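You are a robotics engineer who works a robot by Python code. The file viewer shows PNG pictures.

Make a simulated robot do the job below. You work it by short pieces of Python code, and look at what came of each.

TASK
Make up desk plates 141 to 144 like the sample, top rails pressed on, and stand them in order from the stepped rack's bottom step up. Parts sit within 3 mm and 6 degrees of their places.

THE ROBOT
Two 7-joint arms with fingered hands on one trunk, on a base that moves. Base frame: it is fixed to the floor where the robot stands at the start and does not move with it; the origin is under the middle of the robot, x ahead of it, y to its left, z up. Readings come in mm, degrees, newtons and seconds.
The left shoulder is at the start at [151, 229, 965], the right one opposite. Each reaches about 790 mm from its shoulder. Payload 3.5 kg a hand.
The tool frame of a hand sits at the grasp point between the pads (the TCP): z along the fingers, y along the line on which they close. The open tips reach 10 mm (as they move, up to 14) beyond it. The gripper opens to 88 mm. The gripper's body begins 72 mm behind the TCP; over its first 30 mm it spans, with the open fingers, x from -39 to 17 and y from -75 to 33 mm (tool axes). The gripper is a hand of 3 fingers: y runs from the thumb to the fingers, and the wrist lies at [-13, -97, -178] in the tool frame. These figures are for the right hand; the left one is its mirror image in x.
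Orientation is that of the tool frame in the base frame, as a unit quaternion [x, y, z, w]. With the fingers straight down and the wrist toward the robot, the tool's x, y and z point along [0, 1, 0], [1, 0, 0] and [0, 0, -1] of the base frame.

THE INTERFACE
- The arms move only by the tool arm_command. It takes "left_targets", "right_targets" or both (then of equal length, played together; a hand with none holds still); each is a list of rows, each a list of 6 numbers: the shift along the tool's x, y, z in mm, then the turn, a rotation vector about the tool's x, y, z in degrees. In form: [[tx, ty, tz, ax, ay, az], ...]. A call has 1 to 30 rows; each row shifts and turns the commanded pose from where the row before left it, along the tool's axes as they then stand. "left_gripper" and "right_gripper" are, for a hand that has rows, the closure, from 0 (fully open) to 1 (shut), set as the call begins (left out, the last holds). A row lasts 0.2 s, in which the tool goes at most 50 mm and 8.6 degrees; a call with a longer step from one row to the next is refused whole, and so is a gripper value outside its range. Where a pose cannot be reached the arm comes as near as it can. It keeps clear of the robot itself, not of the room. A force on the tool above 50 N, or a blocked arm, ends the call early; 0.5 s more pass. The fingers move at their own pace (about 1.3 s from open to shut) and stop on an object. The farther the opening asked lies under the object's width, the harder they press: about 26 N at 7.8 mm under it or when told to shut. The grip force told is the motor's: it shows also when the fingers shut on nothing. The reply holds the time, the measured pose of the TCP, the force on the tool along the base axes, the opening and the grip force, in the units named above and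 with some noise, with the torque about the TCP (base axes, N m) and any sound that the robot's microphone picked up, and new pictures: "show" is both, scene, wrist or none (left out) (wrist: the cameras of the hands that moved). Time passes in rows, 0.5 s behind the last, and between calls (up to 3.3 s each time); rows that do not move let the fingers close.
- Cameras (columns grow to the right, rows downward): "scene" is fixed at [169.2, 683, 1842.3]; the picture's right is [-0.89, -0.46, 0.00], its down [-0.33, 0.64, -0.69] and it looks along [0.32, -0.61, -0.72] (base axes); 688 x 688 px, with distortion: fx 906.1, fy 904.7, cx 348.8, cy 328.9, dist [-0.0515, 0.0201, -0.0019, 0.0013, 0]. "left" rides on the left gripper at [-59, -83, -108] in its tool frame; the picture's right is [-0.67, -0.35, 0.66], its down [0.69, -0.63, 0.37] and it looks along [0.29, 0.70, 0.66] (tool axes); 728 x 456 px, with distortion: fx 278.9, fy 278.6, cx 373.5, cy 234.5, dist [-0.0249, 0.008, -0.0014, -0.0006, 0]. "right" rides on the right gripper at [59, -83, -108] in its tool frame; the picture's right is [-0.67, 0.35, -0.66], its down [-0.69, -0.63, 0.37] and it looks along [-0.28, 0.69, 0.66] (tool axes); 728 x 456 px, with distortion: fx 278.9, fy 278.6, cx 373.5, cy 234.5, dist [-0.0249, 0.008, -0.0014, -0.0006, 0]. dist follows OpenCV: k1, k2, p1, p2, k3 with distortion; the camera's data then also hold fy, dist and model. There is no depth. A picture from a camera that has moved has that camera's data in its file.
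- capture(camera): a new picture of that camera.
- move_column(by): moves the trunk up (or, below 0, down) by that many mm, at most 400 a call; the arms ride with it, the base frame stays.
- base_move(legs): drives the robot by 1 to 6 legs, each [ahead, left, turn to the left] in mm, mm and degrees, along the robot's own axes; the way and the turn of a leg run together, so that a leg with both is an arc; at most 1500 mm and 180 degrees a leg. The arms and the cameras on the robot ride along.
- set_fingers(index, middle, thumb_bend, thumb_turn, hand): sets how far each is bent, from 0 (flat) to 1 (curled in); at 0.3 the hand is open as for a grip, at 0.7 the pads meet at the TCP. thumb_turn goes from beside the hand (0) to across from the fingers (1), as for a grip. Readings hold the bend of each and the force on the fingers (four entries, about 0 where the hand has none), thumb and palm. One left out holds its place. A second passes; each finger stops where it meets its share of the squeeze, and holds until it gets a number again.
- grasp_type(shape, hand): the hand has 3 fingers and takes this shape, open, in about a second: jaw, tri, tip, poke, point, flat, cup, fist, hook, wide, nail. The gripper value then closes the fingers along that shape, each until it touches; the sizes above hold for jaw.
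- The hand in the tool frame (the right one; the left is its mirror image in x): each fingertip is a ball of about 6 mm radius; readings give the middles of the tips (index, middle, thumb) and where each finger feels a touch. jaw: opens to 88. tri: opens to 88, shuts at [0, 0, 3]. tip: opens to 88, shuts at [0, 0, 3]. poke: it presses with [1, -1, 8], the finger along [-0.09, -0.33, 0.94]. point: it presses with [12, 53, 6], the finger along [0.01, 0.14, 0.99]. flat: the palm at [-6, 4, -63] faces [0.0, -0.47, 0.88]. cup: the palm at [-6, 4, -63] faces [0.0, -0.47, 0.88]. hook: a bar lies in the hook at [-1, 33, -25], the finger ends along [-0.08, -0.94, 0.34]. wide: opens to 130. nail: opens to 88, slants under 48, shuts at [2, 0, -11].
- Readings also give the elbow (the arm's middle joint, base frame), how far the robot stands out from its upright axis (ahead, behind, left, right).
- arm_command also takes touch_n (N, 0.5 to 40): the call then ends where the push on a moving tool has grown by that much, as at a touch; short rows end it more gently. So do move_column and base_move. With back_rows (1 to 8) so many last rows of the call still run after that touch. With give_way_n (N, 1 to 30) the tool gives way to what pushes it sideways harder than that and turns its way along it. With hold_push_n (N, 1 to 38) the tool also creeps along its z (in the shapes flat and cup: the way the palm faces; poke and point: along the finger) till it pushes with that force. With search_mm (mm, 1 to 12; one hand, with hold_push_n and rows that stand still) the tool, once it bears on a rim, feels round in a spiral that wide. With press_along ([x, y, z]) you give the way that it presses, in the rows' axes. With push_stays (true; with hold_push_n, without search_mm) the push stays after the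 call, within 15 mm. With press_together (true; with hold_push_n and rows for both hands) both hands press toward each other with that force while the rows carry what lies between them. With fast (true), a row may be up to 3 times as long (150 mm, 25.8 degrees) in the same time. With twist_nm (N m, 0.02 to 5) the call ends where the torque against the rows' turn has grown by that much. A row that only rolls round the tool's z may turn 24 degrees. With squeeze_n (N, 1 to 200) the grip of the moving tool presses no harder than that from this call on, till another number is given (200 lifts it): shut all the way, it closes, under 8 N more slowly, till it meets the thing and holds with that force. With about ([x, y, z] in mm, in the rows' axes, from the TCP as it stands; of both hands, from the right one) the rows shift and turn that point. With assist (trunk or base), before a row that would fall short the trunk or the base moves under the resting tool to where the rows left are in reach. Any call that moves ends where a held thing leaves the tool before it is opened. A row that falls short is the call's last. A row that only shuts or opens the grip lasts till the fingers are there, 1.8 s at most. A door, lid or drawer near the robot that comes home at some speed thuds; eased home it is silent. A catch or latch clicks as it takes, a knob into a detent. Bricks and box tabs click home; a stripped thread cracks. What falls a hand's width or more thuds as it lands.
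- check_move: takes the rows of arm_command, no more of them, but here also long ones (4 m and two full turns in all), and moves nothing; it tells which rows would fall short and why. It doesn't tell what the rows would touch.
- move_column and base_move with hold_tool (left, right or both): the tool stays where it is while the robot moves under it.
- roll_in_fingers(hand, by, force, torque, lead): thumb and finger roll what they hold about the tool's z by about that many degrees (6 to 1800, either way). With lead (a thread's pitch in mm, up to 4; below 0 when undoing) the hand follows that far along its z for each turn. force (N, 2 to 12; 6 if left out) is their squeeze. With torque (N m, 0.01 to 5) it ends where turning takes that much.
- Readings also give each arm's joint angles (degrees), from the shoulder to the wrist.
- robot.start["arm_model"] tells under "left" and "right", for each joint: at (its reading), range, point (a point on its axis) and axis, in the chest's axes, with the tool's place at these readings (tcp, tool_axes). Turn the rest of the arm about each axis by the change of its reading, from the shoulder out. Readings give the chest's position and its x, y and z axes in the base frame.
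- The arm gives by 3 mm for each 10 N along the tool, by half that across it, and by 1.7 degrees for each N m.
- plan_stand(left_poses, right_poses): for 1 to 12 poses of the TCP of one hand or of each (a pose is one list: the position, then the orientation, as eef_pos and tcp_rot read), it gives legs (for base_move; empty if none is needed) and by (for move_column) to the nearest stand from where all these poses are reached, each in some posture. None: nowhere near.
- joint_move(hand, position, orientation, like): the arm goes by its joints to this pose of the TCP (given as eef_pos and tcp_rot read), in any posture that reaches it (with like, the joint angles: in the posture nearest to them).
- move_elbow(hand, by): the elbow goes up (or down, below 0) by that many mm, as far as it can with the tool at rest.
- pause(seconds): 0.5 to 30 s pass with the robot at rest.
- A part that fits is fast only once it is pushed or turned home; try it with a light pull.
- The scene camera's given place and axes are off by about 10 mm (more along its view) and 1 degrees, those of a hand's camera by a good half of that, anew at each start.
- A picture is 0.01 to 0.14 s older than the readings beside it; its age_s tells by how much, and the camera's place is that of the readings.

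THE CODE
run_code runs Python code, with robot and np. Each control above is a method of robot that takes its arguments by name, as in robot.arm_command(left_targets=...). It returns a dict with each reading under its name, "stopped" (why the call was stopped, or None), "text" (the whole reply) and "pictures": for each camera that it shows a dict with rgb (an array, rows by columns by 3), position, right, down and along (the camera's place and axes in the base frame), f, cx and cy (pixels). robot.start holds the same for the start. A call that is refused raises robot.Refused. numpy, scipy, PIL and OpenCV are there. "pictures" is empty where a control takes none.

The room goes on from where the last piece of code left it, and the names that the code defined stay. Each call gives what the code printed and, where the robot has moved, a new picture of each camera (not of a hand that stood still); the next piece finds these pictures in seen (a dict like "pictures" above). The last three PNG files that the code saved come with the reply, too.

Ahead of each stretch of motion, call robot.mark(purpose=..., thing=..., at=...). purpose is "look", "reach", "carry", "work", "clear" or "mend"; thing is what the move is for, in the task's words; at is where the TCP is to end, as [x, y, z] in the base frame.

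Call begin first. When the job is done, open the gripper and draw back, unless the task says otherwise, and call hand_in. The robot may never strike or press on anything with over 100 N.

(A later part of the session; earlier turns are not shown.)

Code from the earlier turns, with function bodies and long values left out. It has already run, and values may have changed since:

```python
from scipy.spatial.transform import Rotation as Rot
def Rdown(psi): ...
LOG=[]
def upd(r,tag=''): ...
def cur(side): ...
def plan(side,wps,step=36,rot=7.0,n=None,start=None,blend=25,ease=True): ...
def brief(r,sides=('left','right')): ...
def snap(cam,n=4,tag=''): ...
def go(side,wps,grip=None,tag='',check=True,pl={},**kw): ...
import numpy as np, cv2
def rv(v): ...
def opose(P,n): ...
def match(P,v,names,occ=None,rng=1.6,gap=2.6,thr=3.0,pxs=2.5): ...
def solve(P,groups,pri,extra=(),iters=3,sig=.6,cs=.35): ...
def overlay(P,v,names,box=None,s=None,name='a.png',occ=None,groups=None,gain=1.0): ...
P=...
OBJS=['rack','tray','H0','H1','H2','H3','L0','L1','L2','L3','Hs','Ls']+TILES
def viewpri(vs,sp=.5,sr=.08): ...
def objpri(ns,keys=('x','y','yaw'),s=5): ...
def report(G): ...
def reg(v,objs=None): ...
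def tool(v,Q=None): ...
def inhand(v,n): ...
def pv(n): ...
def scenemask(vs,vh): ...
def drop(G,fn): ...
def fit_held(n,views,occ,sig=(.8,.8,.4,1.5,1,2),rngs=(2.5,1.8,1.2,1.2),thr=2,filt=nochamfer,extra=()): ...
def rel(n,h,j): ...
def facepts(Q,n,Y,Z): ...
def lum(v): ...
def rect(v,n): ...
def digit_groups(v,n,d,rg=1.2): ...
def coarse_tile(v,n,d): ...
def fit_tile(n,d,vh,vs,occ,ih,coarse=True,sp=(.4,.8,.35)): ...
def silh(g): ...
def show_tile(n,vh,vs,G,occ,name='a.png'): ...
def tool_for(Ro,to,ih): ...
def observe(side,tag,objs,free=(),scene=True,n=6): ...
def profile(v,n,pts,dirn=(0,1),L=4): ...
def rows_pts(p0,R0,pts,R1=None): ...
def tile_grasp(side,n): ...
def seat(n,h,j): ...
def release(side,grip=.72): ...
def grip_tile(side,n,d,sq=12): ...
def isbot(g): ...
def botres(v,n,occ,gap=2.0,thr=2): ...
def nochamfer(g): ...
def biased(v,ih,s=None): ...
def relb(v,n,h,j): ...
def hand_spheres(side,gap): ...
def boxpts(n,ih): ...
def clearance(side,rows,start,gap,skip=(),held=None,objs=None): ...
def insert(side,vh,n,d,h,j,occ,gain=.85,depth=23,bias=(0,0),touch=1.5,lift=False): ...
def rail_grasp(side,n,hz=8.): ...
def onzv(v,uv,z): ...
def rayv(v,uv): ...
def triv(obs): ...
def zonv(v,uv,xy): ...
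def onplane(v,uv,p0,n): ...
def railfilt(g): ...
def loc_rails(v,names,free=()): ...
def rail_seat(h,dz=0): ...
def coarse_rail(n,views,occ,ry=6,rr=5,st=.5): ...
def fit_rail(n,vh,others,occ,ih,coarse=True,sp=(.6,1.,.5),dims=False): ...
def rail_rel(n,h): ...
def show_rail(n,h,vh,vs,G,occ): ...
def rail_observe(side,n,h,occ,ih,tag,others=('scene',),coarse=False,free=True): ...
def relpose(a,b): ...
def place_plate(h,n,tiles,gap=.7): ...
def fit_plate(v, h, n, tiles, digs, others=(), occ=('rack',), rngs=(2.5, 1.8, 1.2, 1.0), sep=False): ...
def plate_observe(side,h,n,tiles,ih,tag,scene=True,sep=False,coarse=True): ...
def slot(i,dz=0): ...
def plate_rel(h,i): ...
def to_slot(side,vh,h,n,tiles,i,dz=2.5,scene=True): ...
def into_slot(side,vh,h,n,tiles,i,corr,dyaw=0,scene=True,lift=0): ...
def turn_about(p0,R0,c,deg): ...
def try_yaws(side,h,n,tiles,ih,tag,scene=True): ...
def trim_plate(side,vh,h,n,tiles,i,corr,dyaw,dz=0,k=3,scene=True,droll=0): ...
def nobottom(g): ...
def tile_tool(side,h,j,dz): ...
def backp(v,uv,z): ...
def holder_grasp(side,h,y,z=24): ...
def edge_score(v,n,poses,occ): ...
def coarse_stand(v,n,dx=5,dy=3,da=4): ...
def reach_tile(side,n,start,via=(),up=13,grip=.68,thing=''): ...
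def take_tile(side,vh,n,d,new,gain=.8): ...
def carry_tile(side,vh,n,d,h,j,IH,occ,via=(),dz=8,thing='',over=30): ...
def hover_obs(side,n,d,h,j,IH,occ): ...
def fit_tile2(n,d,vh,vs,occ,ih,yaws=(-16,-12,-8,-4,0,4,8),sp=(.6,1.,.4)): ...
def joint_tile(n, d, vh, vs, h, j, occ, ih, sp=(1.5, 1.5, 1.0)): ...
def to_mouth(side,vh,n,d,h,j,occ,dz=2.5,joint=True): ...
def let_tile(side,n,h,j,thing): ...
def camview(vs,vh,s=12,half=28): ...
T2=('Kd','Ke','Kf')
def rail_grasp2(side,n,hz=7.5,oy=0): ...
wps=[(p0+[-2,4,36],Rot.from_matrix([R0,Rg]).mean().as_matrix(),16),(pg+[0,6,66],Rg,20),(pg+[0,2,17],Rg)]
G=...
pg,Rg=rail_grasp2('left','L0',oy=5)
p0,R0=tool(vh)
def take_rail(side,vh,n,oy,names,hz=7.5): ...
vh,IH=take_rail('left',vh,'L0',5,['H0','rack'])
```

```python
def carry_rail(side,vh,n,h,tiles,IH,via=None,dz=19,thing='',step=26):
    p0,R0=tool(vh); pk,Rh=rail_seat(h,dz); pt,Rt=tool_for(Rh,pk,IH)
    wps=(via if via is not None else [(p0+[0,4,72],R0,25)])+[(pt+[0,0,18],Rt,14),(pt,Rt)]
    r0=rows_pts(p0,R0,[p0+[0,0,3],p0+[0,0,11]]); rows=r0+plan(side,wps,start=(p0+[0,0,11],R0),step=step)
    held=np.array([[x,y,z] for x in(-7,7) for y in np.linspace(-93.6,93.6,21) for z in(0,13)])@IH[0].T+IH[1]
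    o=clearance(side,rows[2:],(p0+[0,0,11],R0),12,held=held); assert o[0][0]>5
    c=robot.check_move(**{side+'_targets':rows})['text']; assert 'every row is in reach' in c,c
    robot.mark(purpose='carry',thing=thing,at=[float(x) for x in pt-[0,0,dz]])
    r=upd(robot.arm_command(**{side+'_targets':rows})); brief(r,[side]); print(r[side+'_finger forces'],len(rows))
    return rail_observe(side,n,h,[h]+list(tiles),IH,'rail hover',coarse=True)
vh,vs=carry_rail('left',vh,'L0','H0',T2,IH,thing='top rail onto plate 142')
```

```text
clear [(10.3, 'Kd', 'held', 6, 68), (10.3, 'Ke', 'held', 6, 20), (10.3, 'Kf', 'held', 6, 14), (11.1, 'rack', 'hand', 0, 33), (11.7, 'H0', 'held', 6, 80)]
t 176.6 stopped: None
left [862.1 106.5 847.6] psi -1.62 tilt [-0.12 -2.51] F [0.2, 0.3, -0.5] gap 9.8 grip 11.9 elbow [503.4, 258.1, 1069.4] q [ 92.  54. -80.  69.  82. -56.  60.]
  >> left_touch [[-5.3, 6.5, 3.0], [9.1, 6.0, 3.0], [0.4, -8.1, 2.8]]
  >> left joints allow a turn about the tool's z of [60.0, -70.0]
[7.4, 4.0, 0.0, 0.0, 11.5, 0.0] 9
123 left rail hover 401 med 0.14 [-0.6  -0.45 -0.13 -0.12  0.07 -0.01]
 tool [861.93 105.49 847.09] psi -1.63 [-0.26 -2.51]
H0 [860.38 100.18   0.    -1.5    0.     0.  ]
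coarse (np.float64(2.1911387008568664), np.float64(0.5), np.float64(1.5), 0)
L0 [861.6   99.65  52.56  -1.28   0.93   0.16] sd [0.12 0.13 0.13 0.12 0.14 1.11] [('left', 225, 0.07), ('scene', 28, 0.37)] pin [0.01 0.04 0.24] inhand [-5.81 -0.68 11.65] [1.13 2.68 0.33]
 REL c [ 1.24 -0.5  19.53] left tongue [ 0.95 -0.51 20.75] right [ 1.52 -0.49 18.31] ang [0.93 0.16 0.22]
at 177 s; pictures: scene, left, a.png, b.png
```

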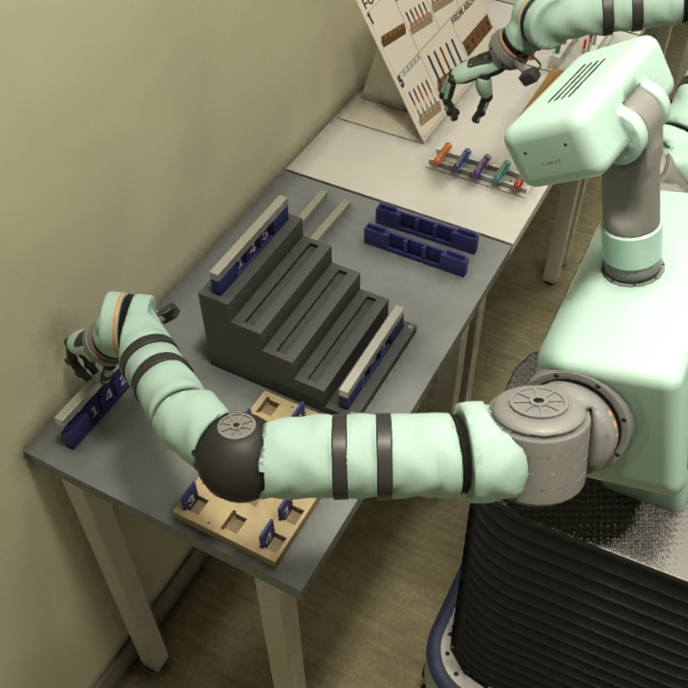

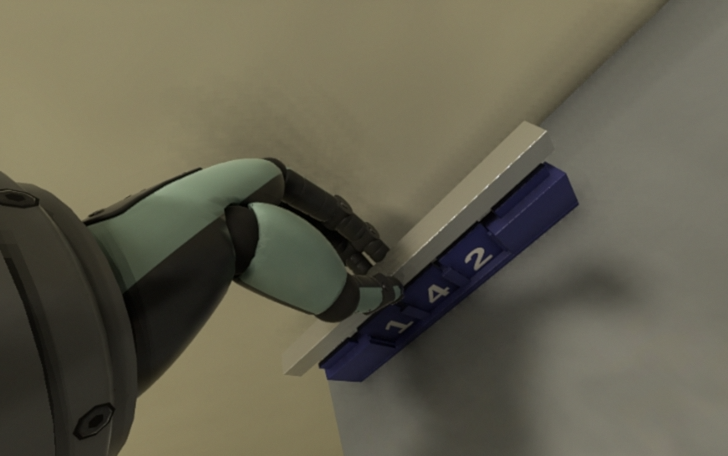

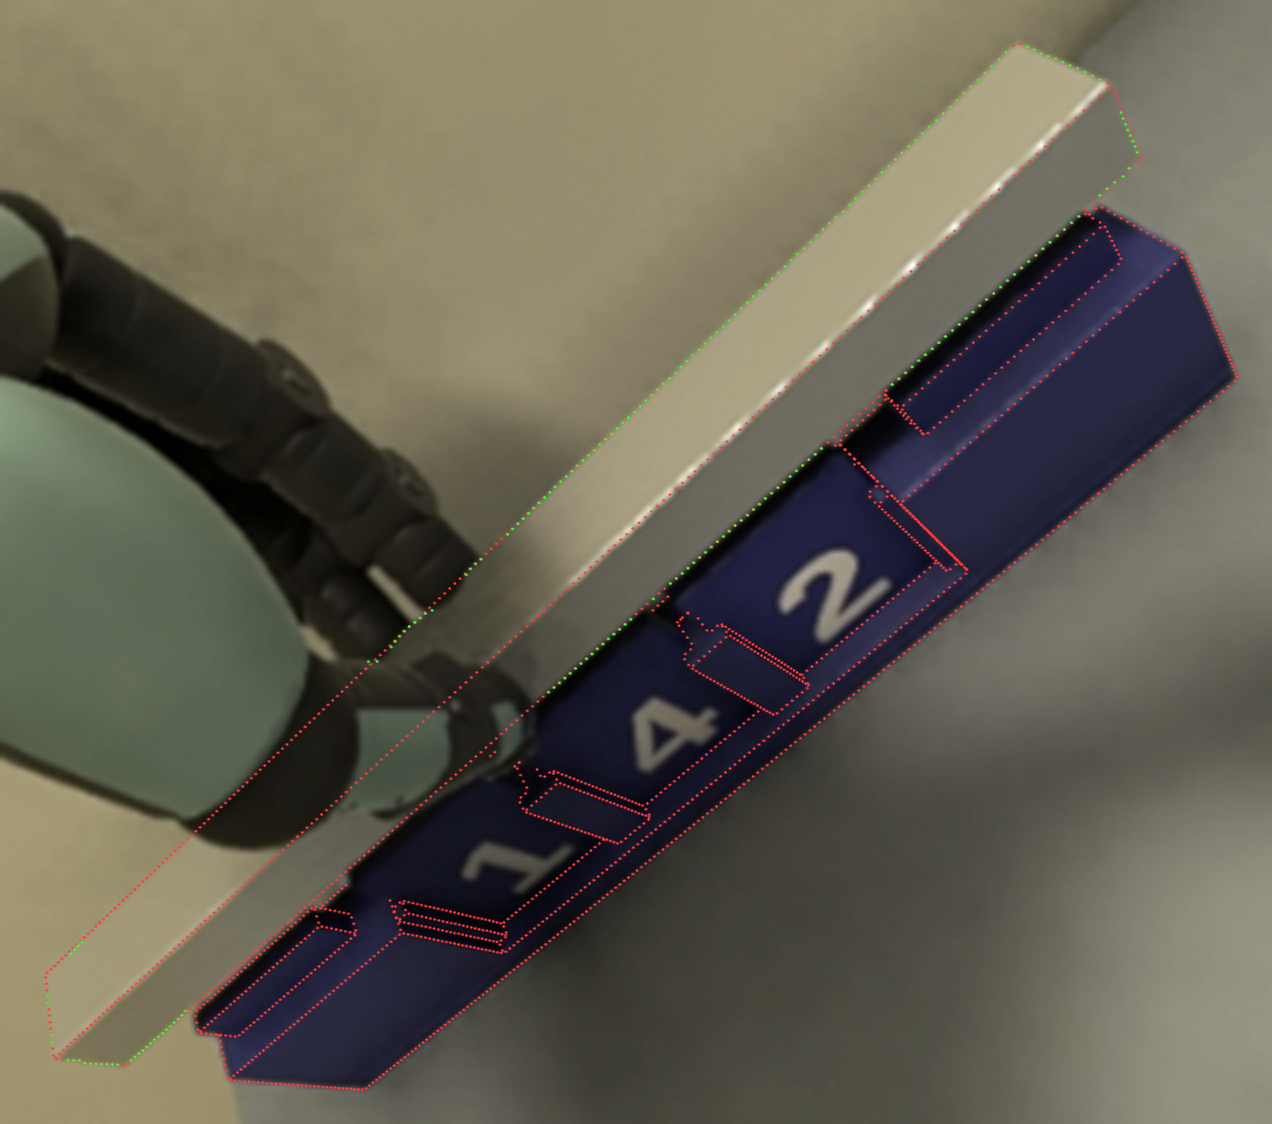

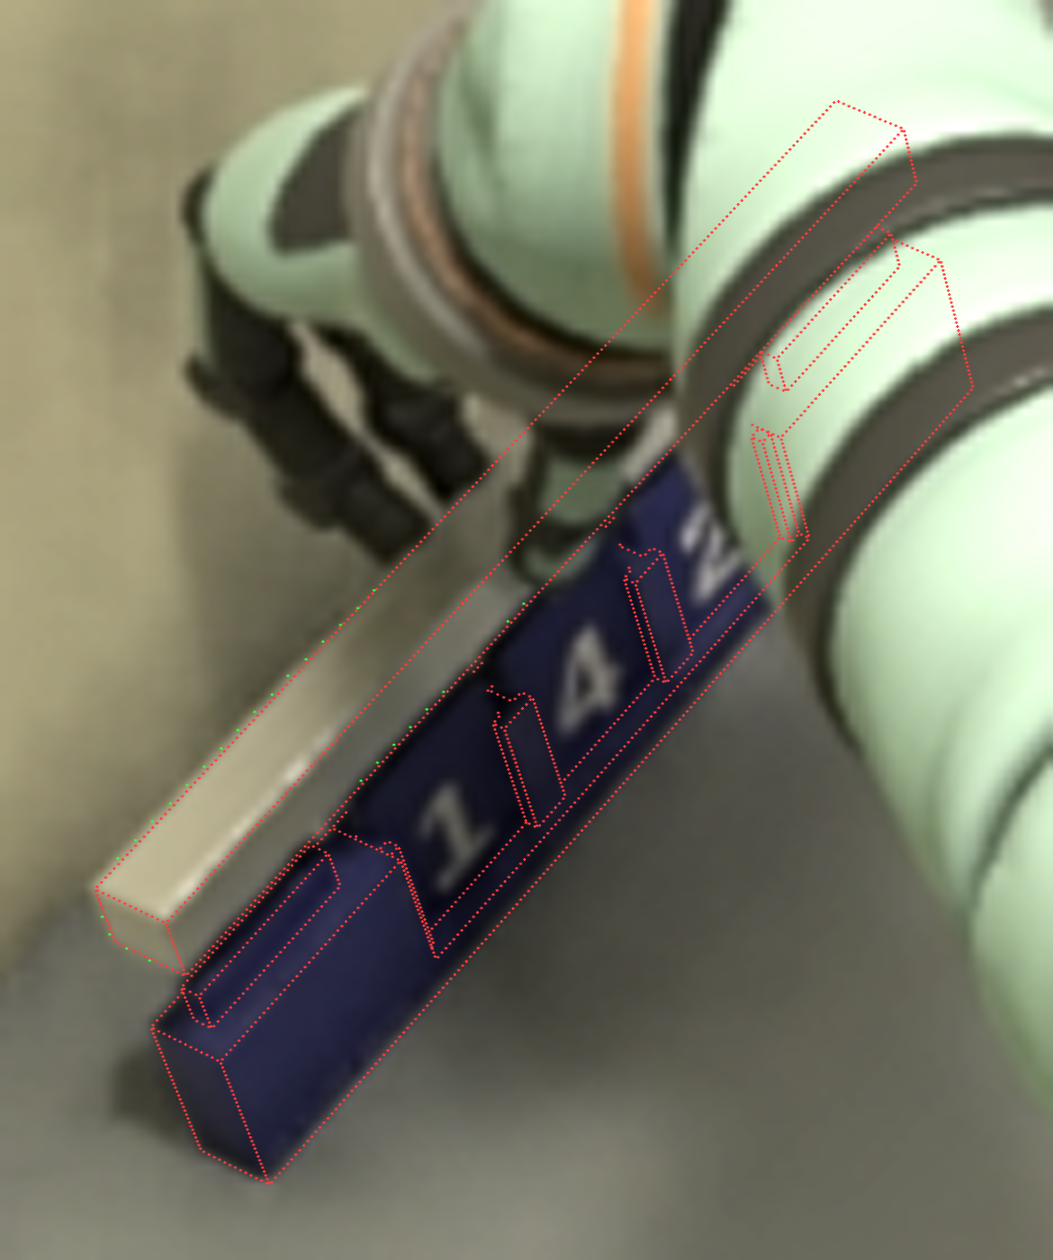

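```python
def rail_trim(side,vh,n,h,tiles,dz,gain=.8,ga=1.,k=3,corr=None):
    ih=inhand(vh,n); p0,R0=tool(vh); c,a=rail_rel(n,h); pk,Rh=rail_seat(h,dz)
    an=a*np.array([1-ga,1,1-ga]); cc_=c[:2]*(1-gain) if corr is None else c[:2]+np.array(corr)
    pt,Rt=tool_for(Rh@rv(an),pk+Rh@[cc_[0],cc_[1],0],ih)
    r=go(side,[(pt+[0,0,.3*(c[2]-dz)],Rt,1.5),(pt,Rt)],pl=dict(start=(p0,R0),n=k))
    return rail_observe(side,n,h,[h]+list(tiles),ih,'rail mouth')
vh,vs=rail_trim('left',vh,'L0','H0',T2,12.7,gain=.7)
```

```text
REL c [ 1.24 -0.5  19.53] left tongue [ 0.95 -0.51 20.75] right [ 1.52 -0.49 18.31] ang [0.93 0.16 0.22]
t 177.4 stopped: None
left [861.5 107.3 839.2] psi -1.51 tilt [-1.25 -2.5 ] F [-0.4, 0.5, -0.5] gap 9.8 grip 11.7 elbow [506.2, 258.8, 1068.0] q [ 91.  54. -80.  69.  82. -55.  60.]
  >> left_touch [[-4.8, 6.1, 3.0], [9.3, 6.7, 3.2], [0.2, -7.7, 1.8]]
  >> left joints allow a turn about the tool's z of [60.0, -80.0]
125 left rail mouth 338 med 0.11 [0.03 0.04 0.94 0.02 0.08 0.  ]
 tool [861.11 106.66 839.74] psi -1.55 [-1.24 -2.38]
H0 [860.06 100.7    0.    -1.5    0.     0.  ]
L0 [860.84 100.52  45.25  -1.18  -0.27  -0.03] sd [0.12 0.12 0.13 0.11 0.14 1.13] [('left', 229, 0.05), ('scene', 13, 0.65)] pin [-0.07  0.05  0.06] inhand [-5.9  -0.59 11.72] [0.91 2.37 0.4 ]
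 REL c [ 0.79 -0.16 12.21] left tongue [ 0.36 -0.16 11.86] right [ 1.21 -0.16 12.57] ang [-0.27 -0.03  0.32]
at 177 s; pictures: scene, left, a.png, b.png
```

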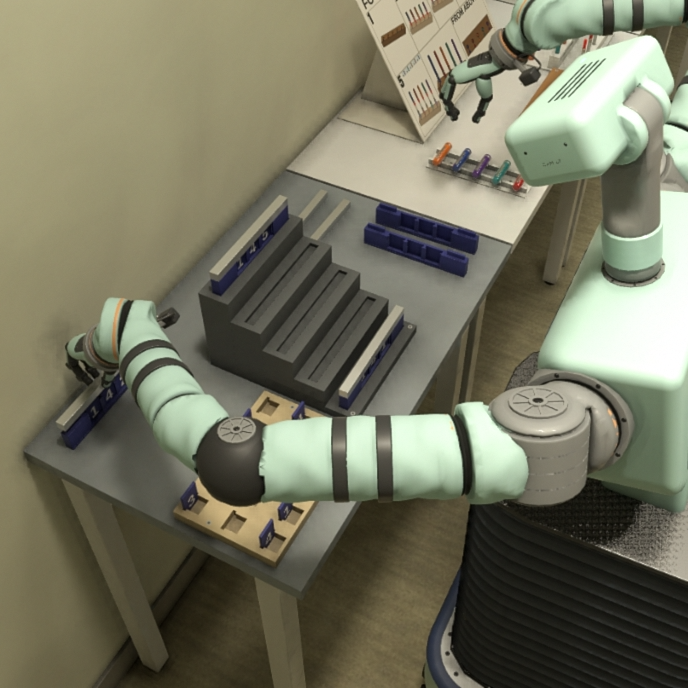

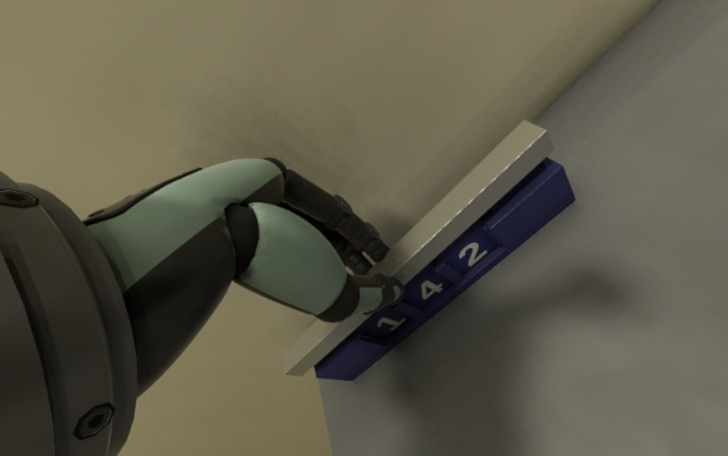

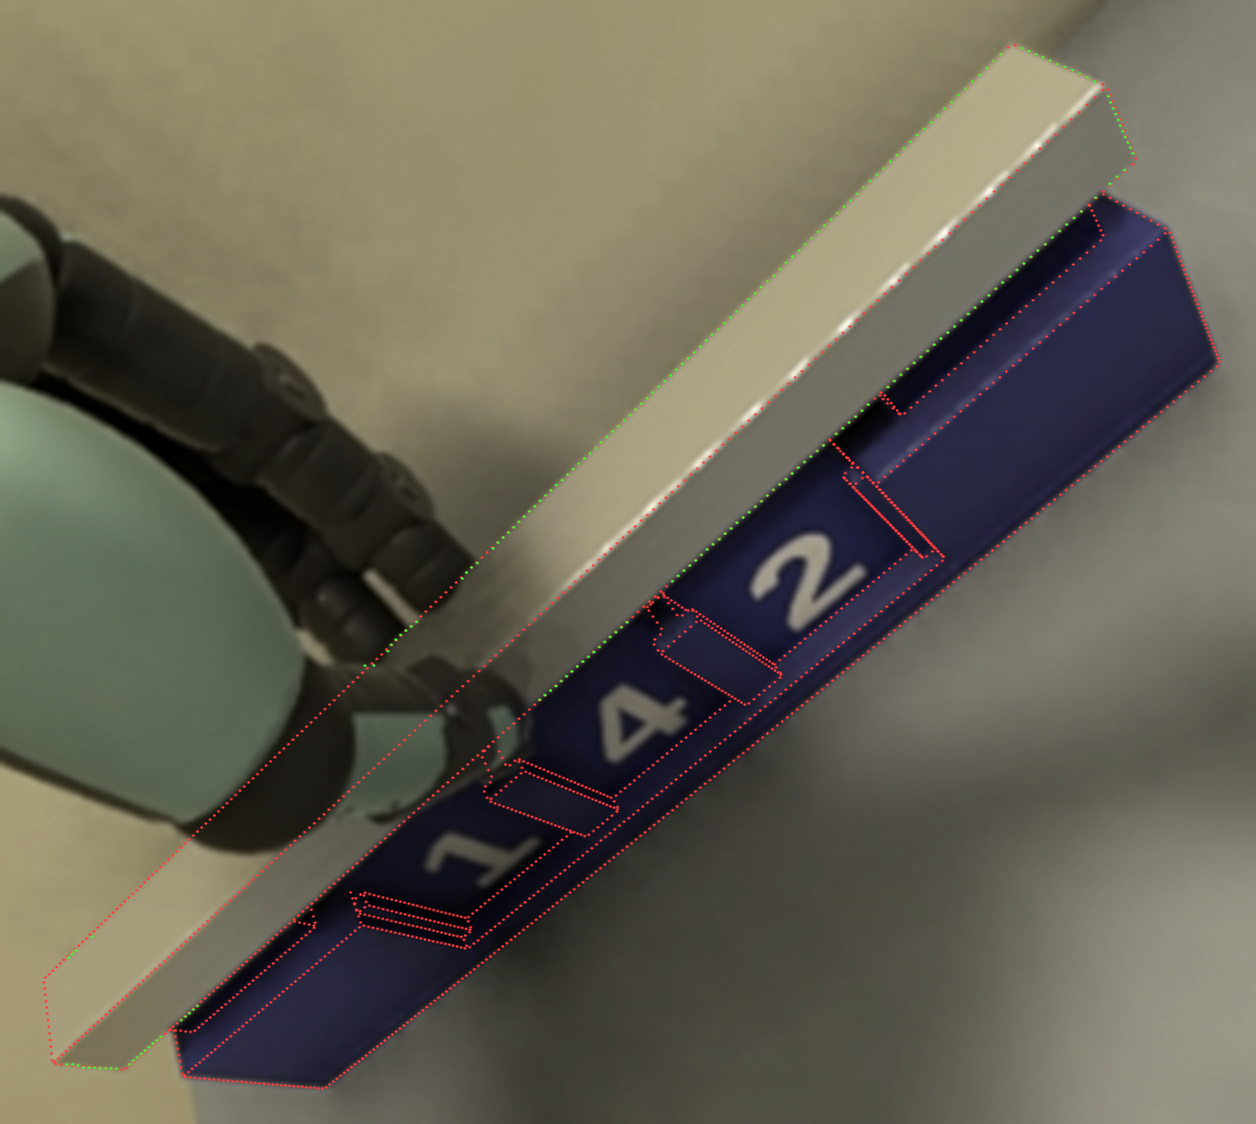

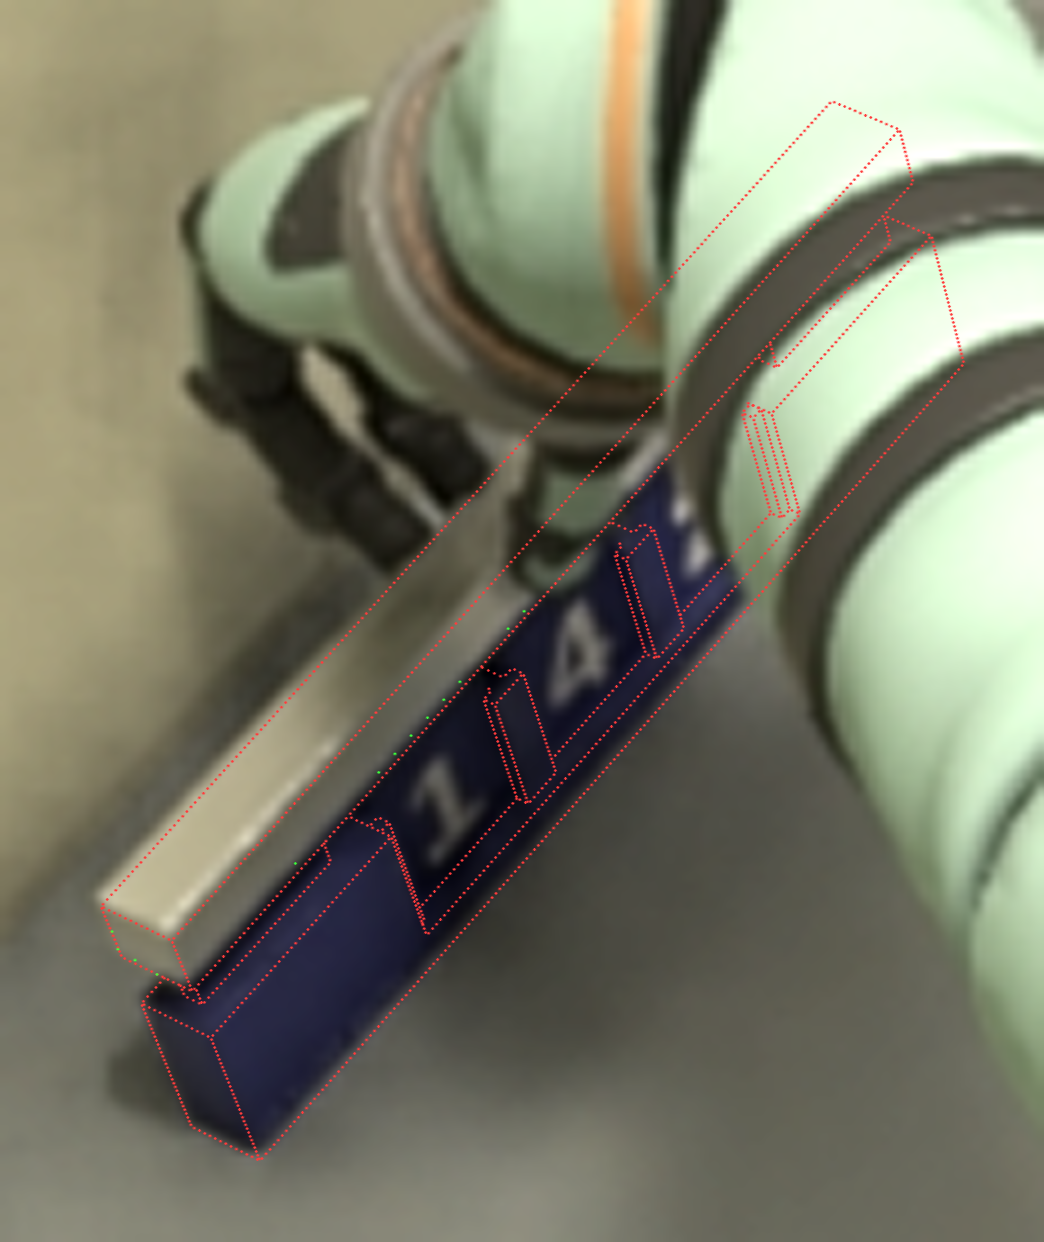

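```python
def rail_down(side,vh,n,h,tiles,corr,dyaw,droll=0,lift=0,touch=3):
    ih=inhand(vh,n); p0,R0=tool(vh); c,a=rail_rel(n,h); pk,Rh=rail_seat(h); c0=opose(P,n)[1]
    Rz=Rh@rv([droll,0,dyaw])@Rh.T; base=c0+Rz@(p0-c0)+Rh@[corr[0],corr[1],-c[2]]
    zs=[c[2]+lift-.1,c[2]+lift-.5]+list(np.arange(c[2]+lift-1.3,-1.1,-1.))
    pts=([p0+[0,0,lift]] if lift else [])+[base+[0,0,z] for z in zs]
    r=upd(robot.arm_command(**{side+'_targets':rows_pts(p0,R0,pts,Rz@R0)},touch_n=touch)); brief(r,[side])
    return rail_observe(side,n,h,[h]+list(tiles),ih,'rail down',coarse=True)
vh,vs=rail_down('left',vh,'L0','H0',T2,(-.75,.1),-.3,droll=.2)
```

```text
REL c [ 0.79 -0.16 12.21] left tongue [ 0.36 -0.16 11.86] right [ 1.21 -0.16 12.57] ang [-0.27 -0.03  0.32]
t 181.0 stopped: stopped in row 15 (left hand): the force on the tool changed by as much as was asked; the commanded pose now lies on the row's line, as far along as the tool got
left [860.4 106.2 828.6] psi -2.09 tilt [-0.94 -2.82] F [-0.1, 0.0, 1.3] gap 9.9 grip 12.1 elbow [503.7, 261.4, 1063.2] q [ 90.  54. -80.  69.  80. -54.  60.]
  >> left_touch [[-4.3, 5.9, 3.0], [9.0, 5.8, 2.7], [-0.1, -8.4, 2.0]]
  >> left joints allow a turn about the tool's z of [60.0, -70.0]
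  >> stopped in row 15 (left hand) the force on the tool changed by as much as was asked; the commanded pose now lies on the row's line, as far along as the tool got
127 left rail down 241 med 0.07 [ 0.    0.    0.48  0.05  0.01 -0.  ]
 tool [860.34 106.13 829.05] psi -2.07 [-0.95 -2.82]
H0 [860.55 100.01   0.    -1.48   0.     0.  ]
coarse (np.float64(2.3270018261655245), np.float64(0.0), np.float64(0.0), 0)
L0 [860.22  99.99  34.8   -1.47   0.18  -0.07] sd [0.16 0.18 0.19 0.18 0.19 1.12] [('left', 189, 0.08), ('scene', 22, 0.18)] pin [-0.09  0.17 -0.27] inhand [-5.97 -0.47 11.45] [1.04 2.78 0.62]
 REL c [-0.33 -0.04  1.77] left tongue [-0.34 -0.04  2.  ] right [-0.32 -0.04  1.54] ang [ 0.18 -0.07  0.01]
at 181 s; pictures: scene, left, a.png, b.png
```

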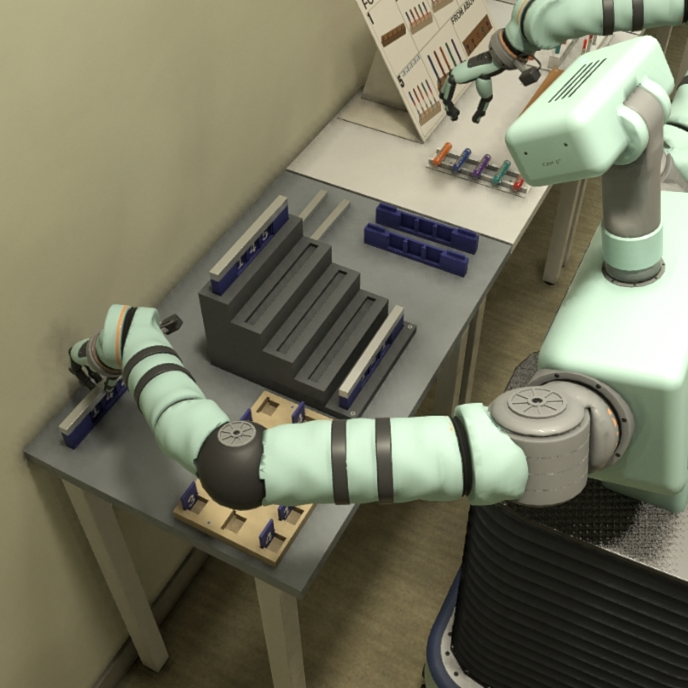

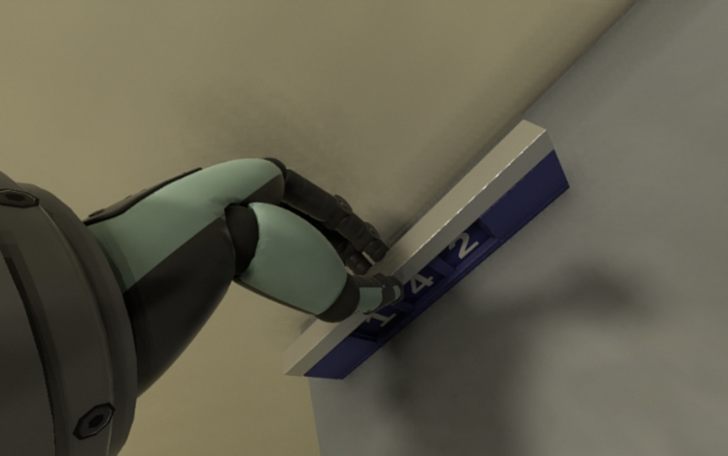

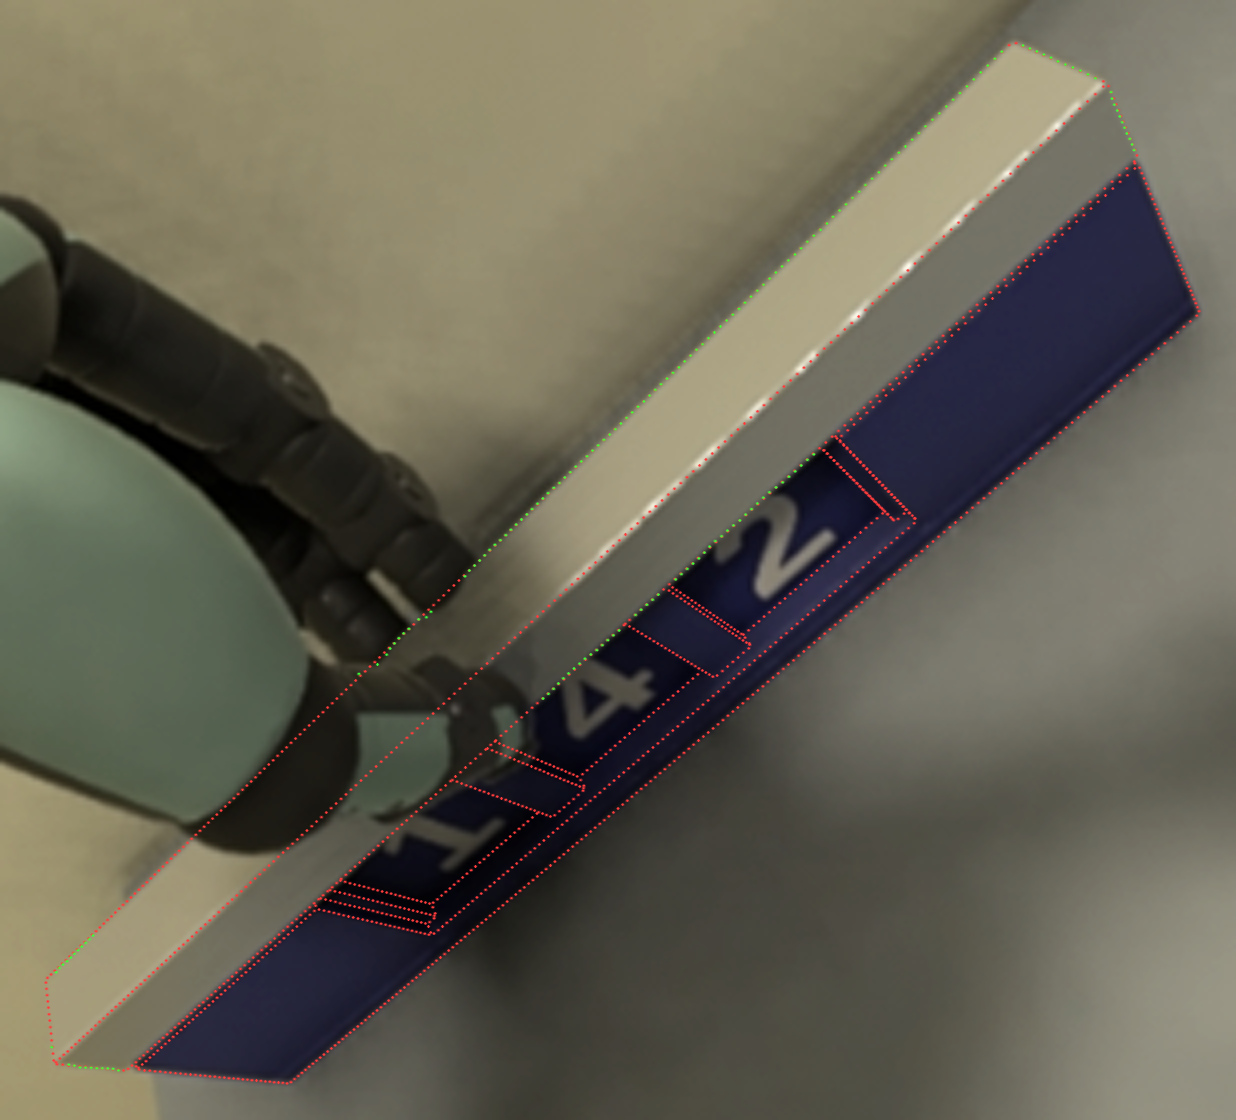

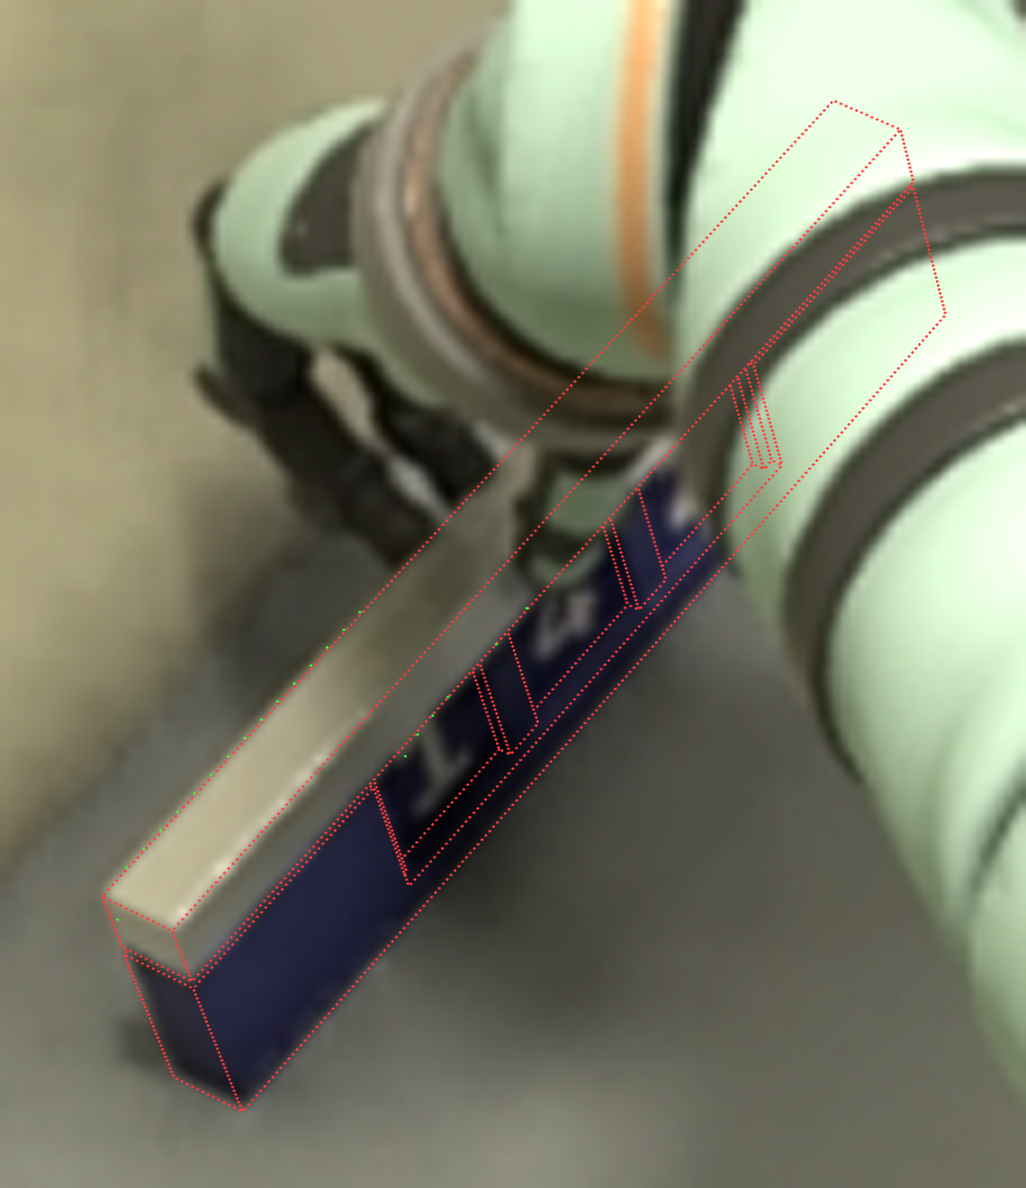

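```python
for tag,r_ in LOG:
    if abs(r_.get('clock',0)-89.8)<.05: print([l for l in r_['text'].split('\n') if not l.startswith(('left_','right_','chest','stands','trunk','robot'))])
def rail_press(side,vh,n,h,tiles,thing,sq=17,mm=10,touch=18):
    ih=inhand(vh,n); p0,R0=cur(side)
    robot.mark(purpose='work',thing=thing,at=[float(x) for x in p0-[0,0,1.8]])
    r=upd(robot.arm_command(**{side+'_targets':rows_pts(p0,R0,[p0-[0,0,z] for z in np.arange(1,mm+.1)])},touch_n=touch,squeeze_n=sq)); brief(r,[side]); print(r[side+'_finger forces'])
    print([l for l in r['text'].split('\n') if not l.startswith(('left_','right_','chest','stands','trunk','robot'))])
    return rail_observe(side,n,h,[h]+list(tiles),ih,'rail pressed',coarse=True)
vh,vs=rail_press('left',vh,'L0','H0',T2,'press the top rail onto plate 142')
```

```text
['clock: 89.8', "right joints allow a turn about the tool's z of: [130.0, -70.0]", 'heard: snap']
t 183.2 stopped: None
left [860.7 106.2 826.2] psi -2.16 tilt [-1.11 -3.14] F [-0.1, -0.6, 14.5] gap 9.4 grip 17.1 elbow [506.0, 257.7, 1057.5] q [ 90.  53. -80.  68.  79. -53.  60.]
  >> left_touch [[-6.6, 5.9, 2.8], [10.1, 5.8, 2.9], [0.4, -8.6, 1.9]]
  >> left joints allow a turn about the tool's z of [60.0, -70.0]
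  >> heard snap
[12.7, 7.3, 0.0, 0.0, 19.8, 0.1]
['clock: 183.2', "left joints allow a turn about the tool's z of: [60.0, -70.0]", 'heard: snap']
129 left rail pressed 268 med 0.09 [ 0.   -0.    0.14  0.02 -0.08 -0.  ]
 tool [861.07 106.12 826.  ] psi -2.12 [-1.06 -3.23]
H0 [860.7  100.3    0.    -1.56   0.     0.  ]
coarse (np.float64(2.146557517614447), np.float64(0.0), np.float64(0.0), 1.2)
L0 [860.72  99.89  33.38  -1.31   0.29   0.05] sd [0.17 0.18 0.16 0.17 0.19 1.07] [('left', 195, 0.07), ('scene', 31, 0.11)] pin [-0.13 -0.13 -1.63] inhand [-6.07 -0.68  9.82] [1.25 3.32 0.82]
 REL c [ 0.02 -0.41  0.35] left tongue [-0.3  -0.41  0.73] right [ 0.35 -0.41 -0.03] ang [0.29 0.06 0.25]
at 183 s; pictures: scene, left, a.png, b.png
```

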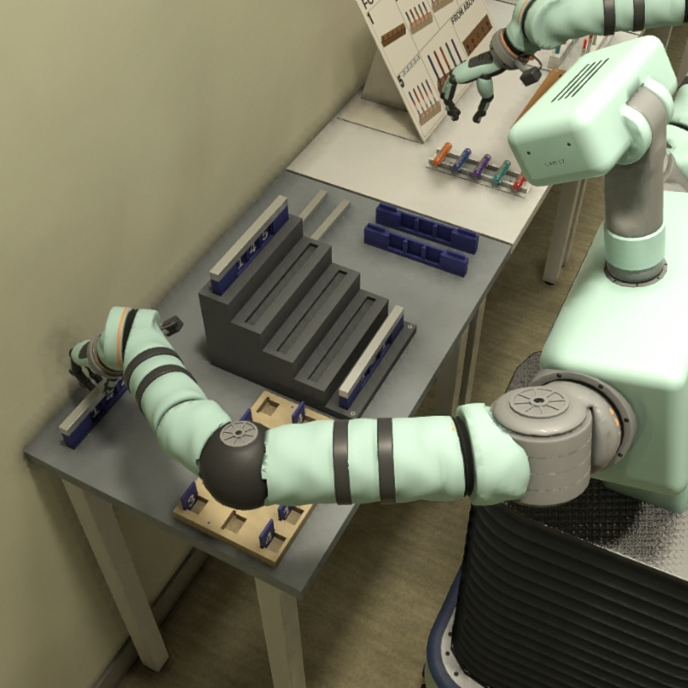

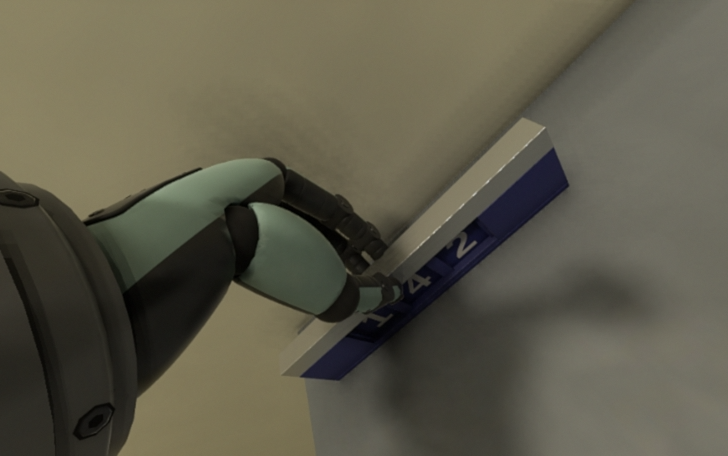

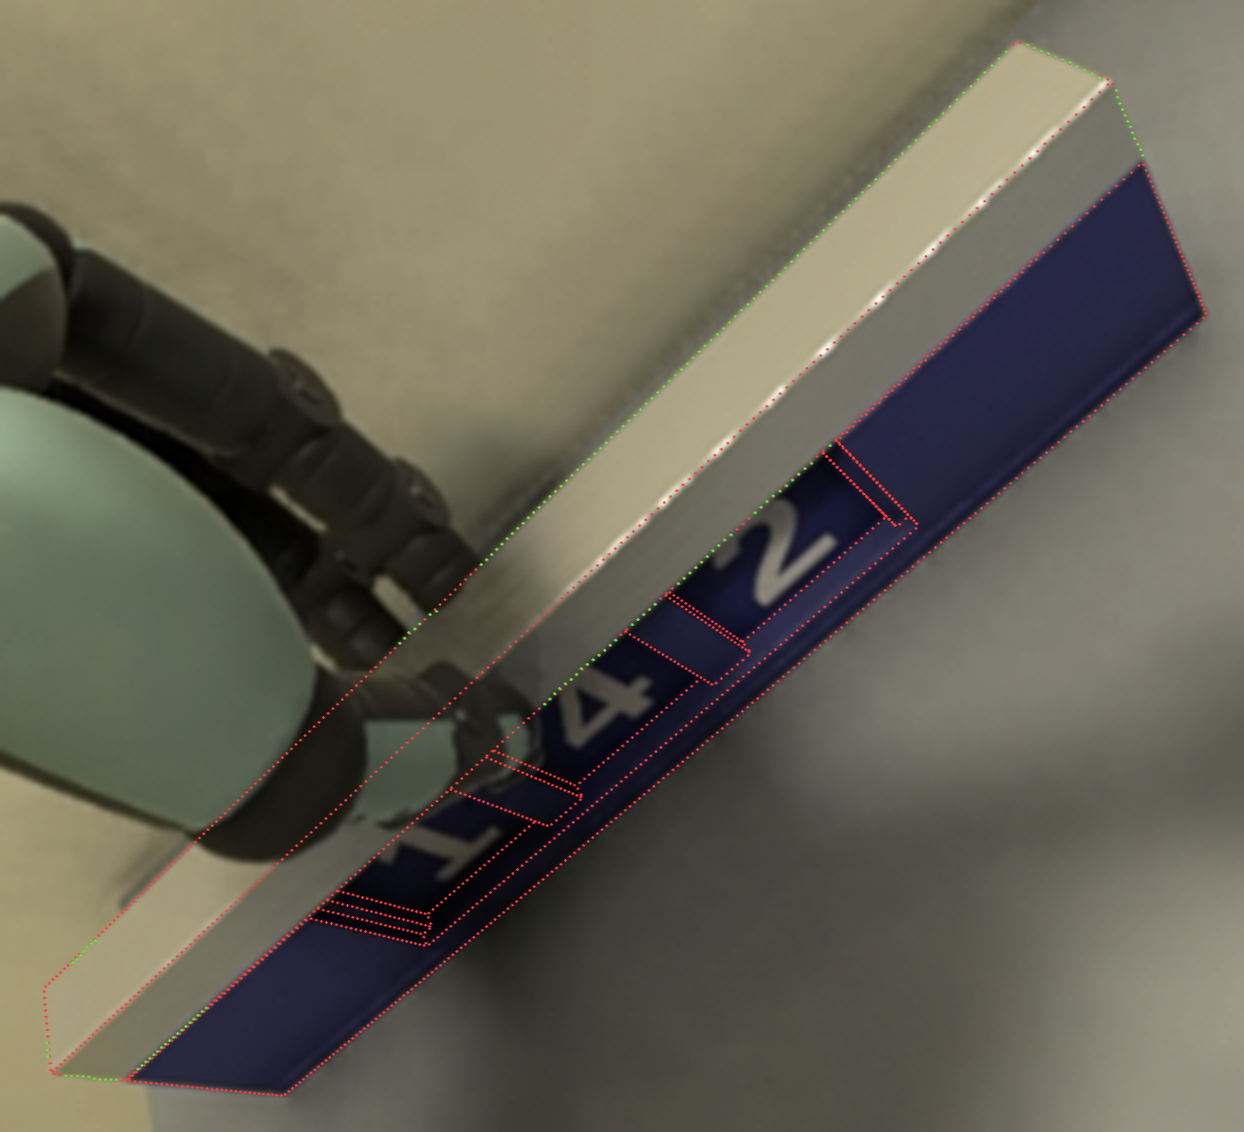

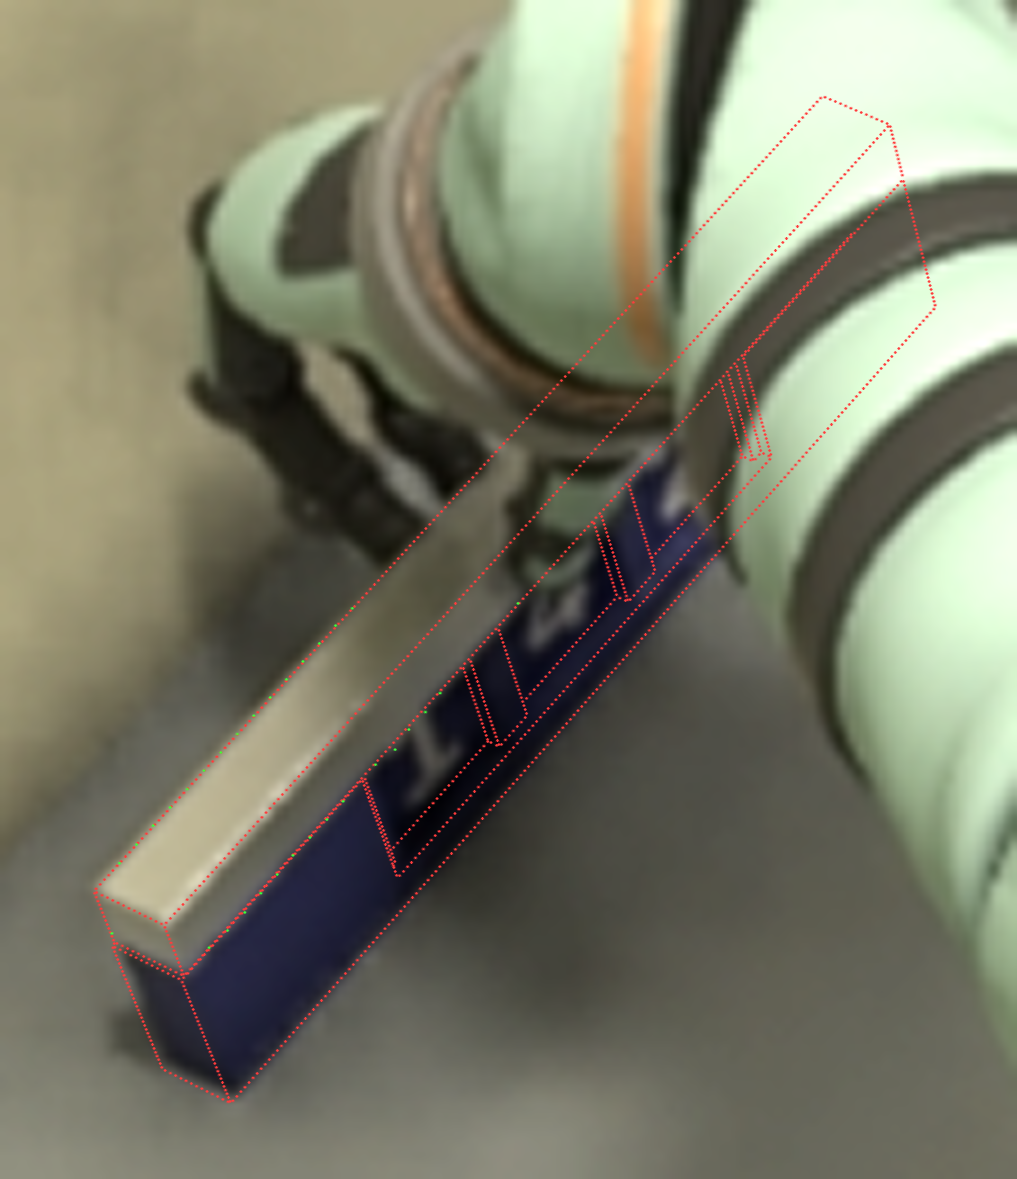

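```python
def pull_test(side,vh,n,h,tiles,thing):
    ih=inhand(vh,n); p0,R0=cur(side)
    robot.mark(purpose='work',thing=thing,at=[float(x) for x in p0+[0,0,10]])
    r=upd(robot.arm_command(**{side+'_targets':rows_pts(p0,R0,[p0+[0,0,z] for z in (3,6,8.5,11,14.5,18)])},squeeze_n=12)); brief(r,[side]); print(r[side+'_finger forces'],r[side+'_wrist_torque'])
    for k in[h]+list(tiles): OBJS.remove(k)
    ih=(ih[0],ih[1]+[0,0,1.])
    v,vs=plate_observe(side,h,n,tiles,ih,'pull',sep=True); return v,vs
vh,vs=pull_test('left',vh,'L0','H0',T2,"light pull on plate 142's rail")
```

```text
t 184.9 stopped: None
left [861.8 107.7 837.1] psi -2.08 tilt [-1.02 -2.9 ] F [0.1, 0.0, -0.1] gap 9.7 grip 11.8 elbow [501.2, 259.8, 1064.3] q [ 91.  54. -79.  69.  81. -55.  60.]
  >> left_touch [[-3.8, 5.4, 2.8], [9.1, 5.2, 3.2], [0.5, -8.1, 1.3]]
  >> left joints allow a turn about the tool's z of [60.0, -70.0]
[7.7, 3.9, 0.0, 0.0, 11.6, 0.0] [0.01, 0.0, 0.02]
 tool [861.94 106.45 836.92] psi -2.05 [-0.99 -2.92]
coarse (np.float64(2.2468222370294955), np.float64(1.0), np.float64(2.0), -1.2)
L0 [861.41 101.24  42.46  -0.46   2.36  -0.14] sd [0.12 0.15 0.13 0.14 0.16 1.12] [('left', 263, 0.07), ('scene', 38, 0.37)] pin [ 0.75 -0.32  0.82] inhand [-5.04 -0.93 11.62] [3.29 2.83 1.56]
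H0 [862.03 102.78   8.92  -0.33   2.6   -0.6 ] sd [0.07 0.05 0.1  0.06 0.11 0.17] rail on holder [-0.07 -0.11 33.42] [-0.14 -0.03 -0.01] [('left', 'H0', 364, 0.14), ('left', 'L0', 213, 0.07), ('scene', 'H0', 70, 0.24), ('scene', 'L0', 32, 0.45)]
at 185 s; pictures: scene, left, a.png, b.png
```

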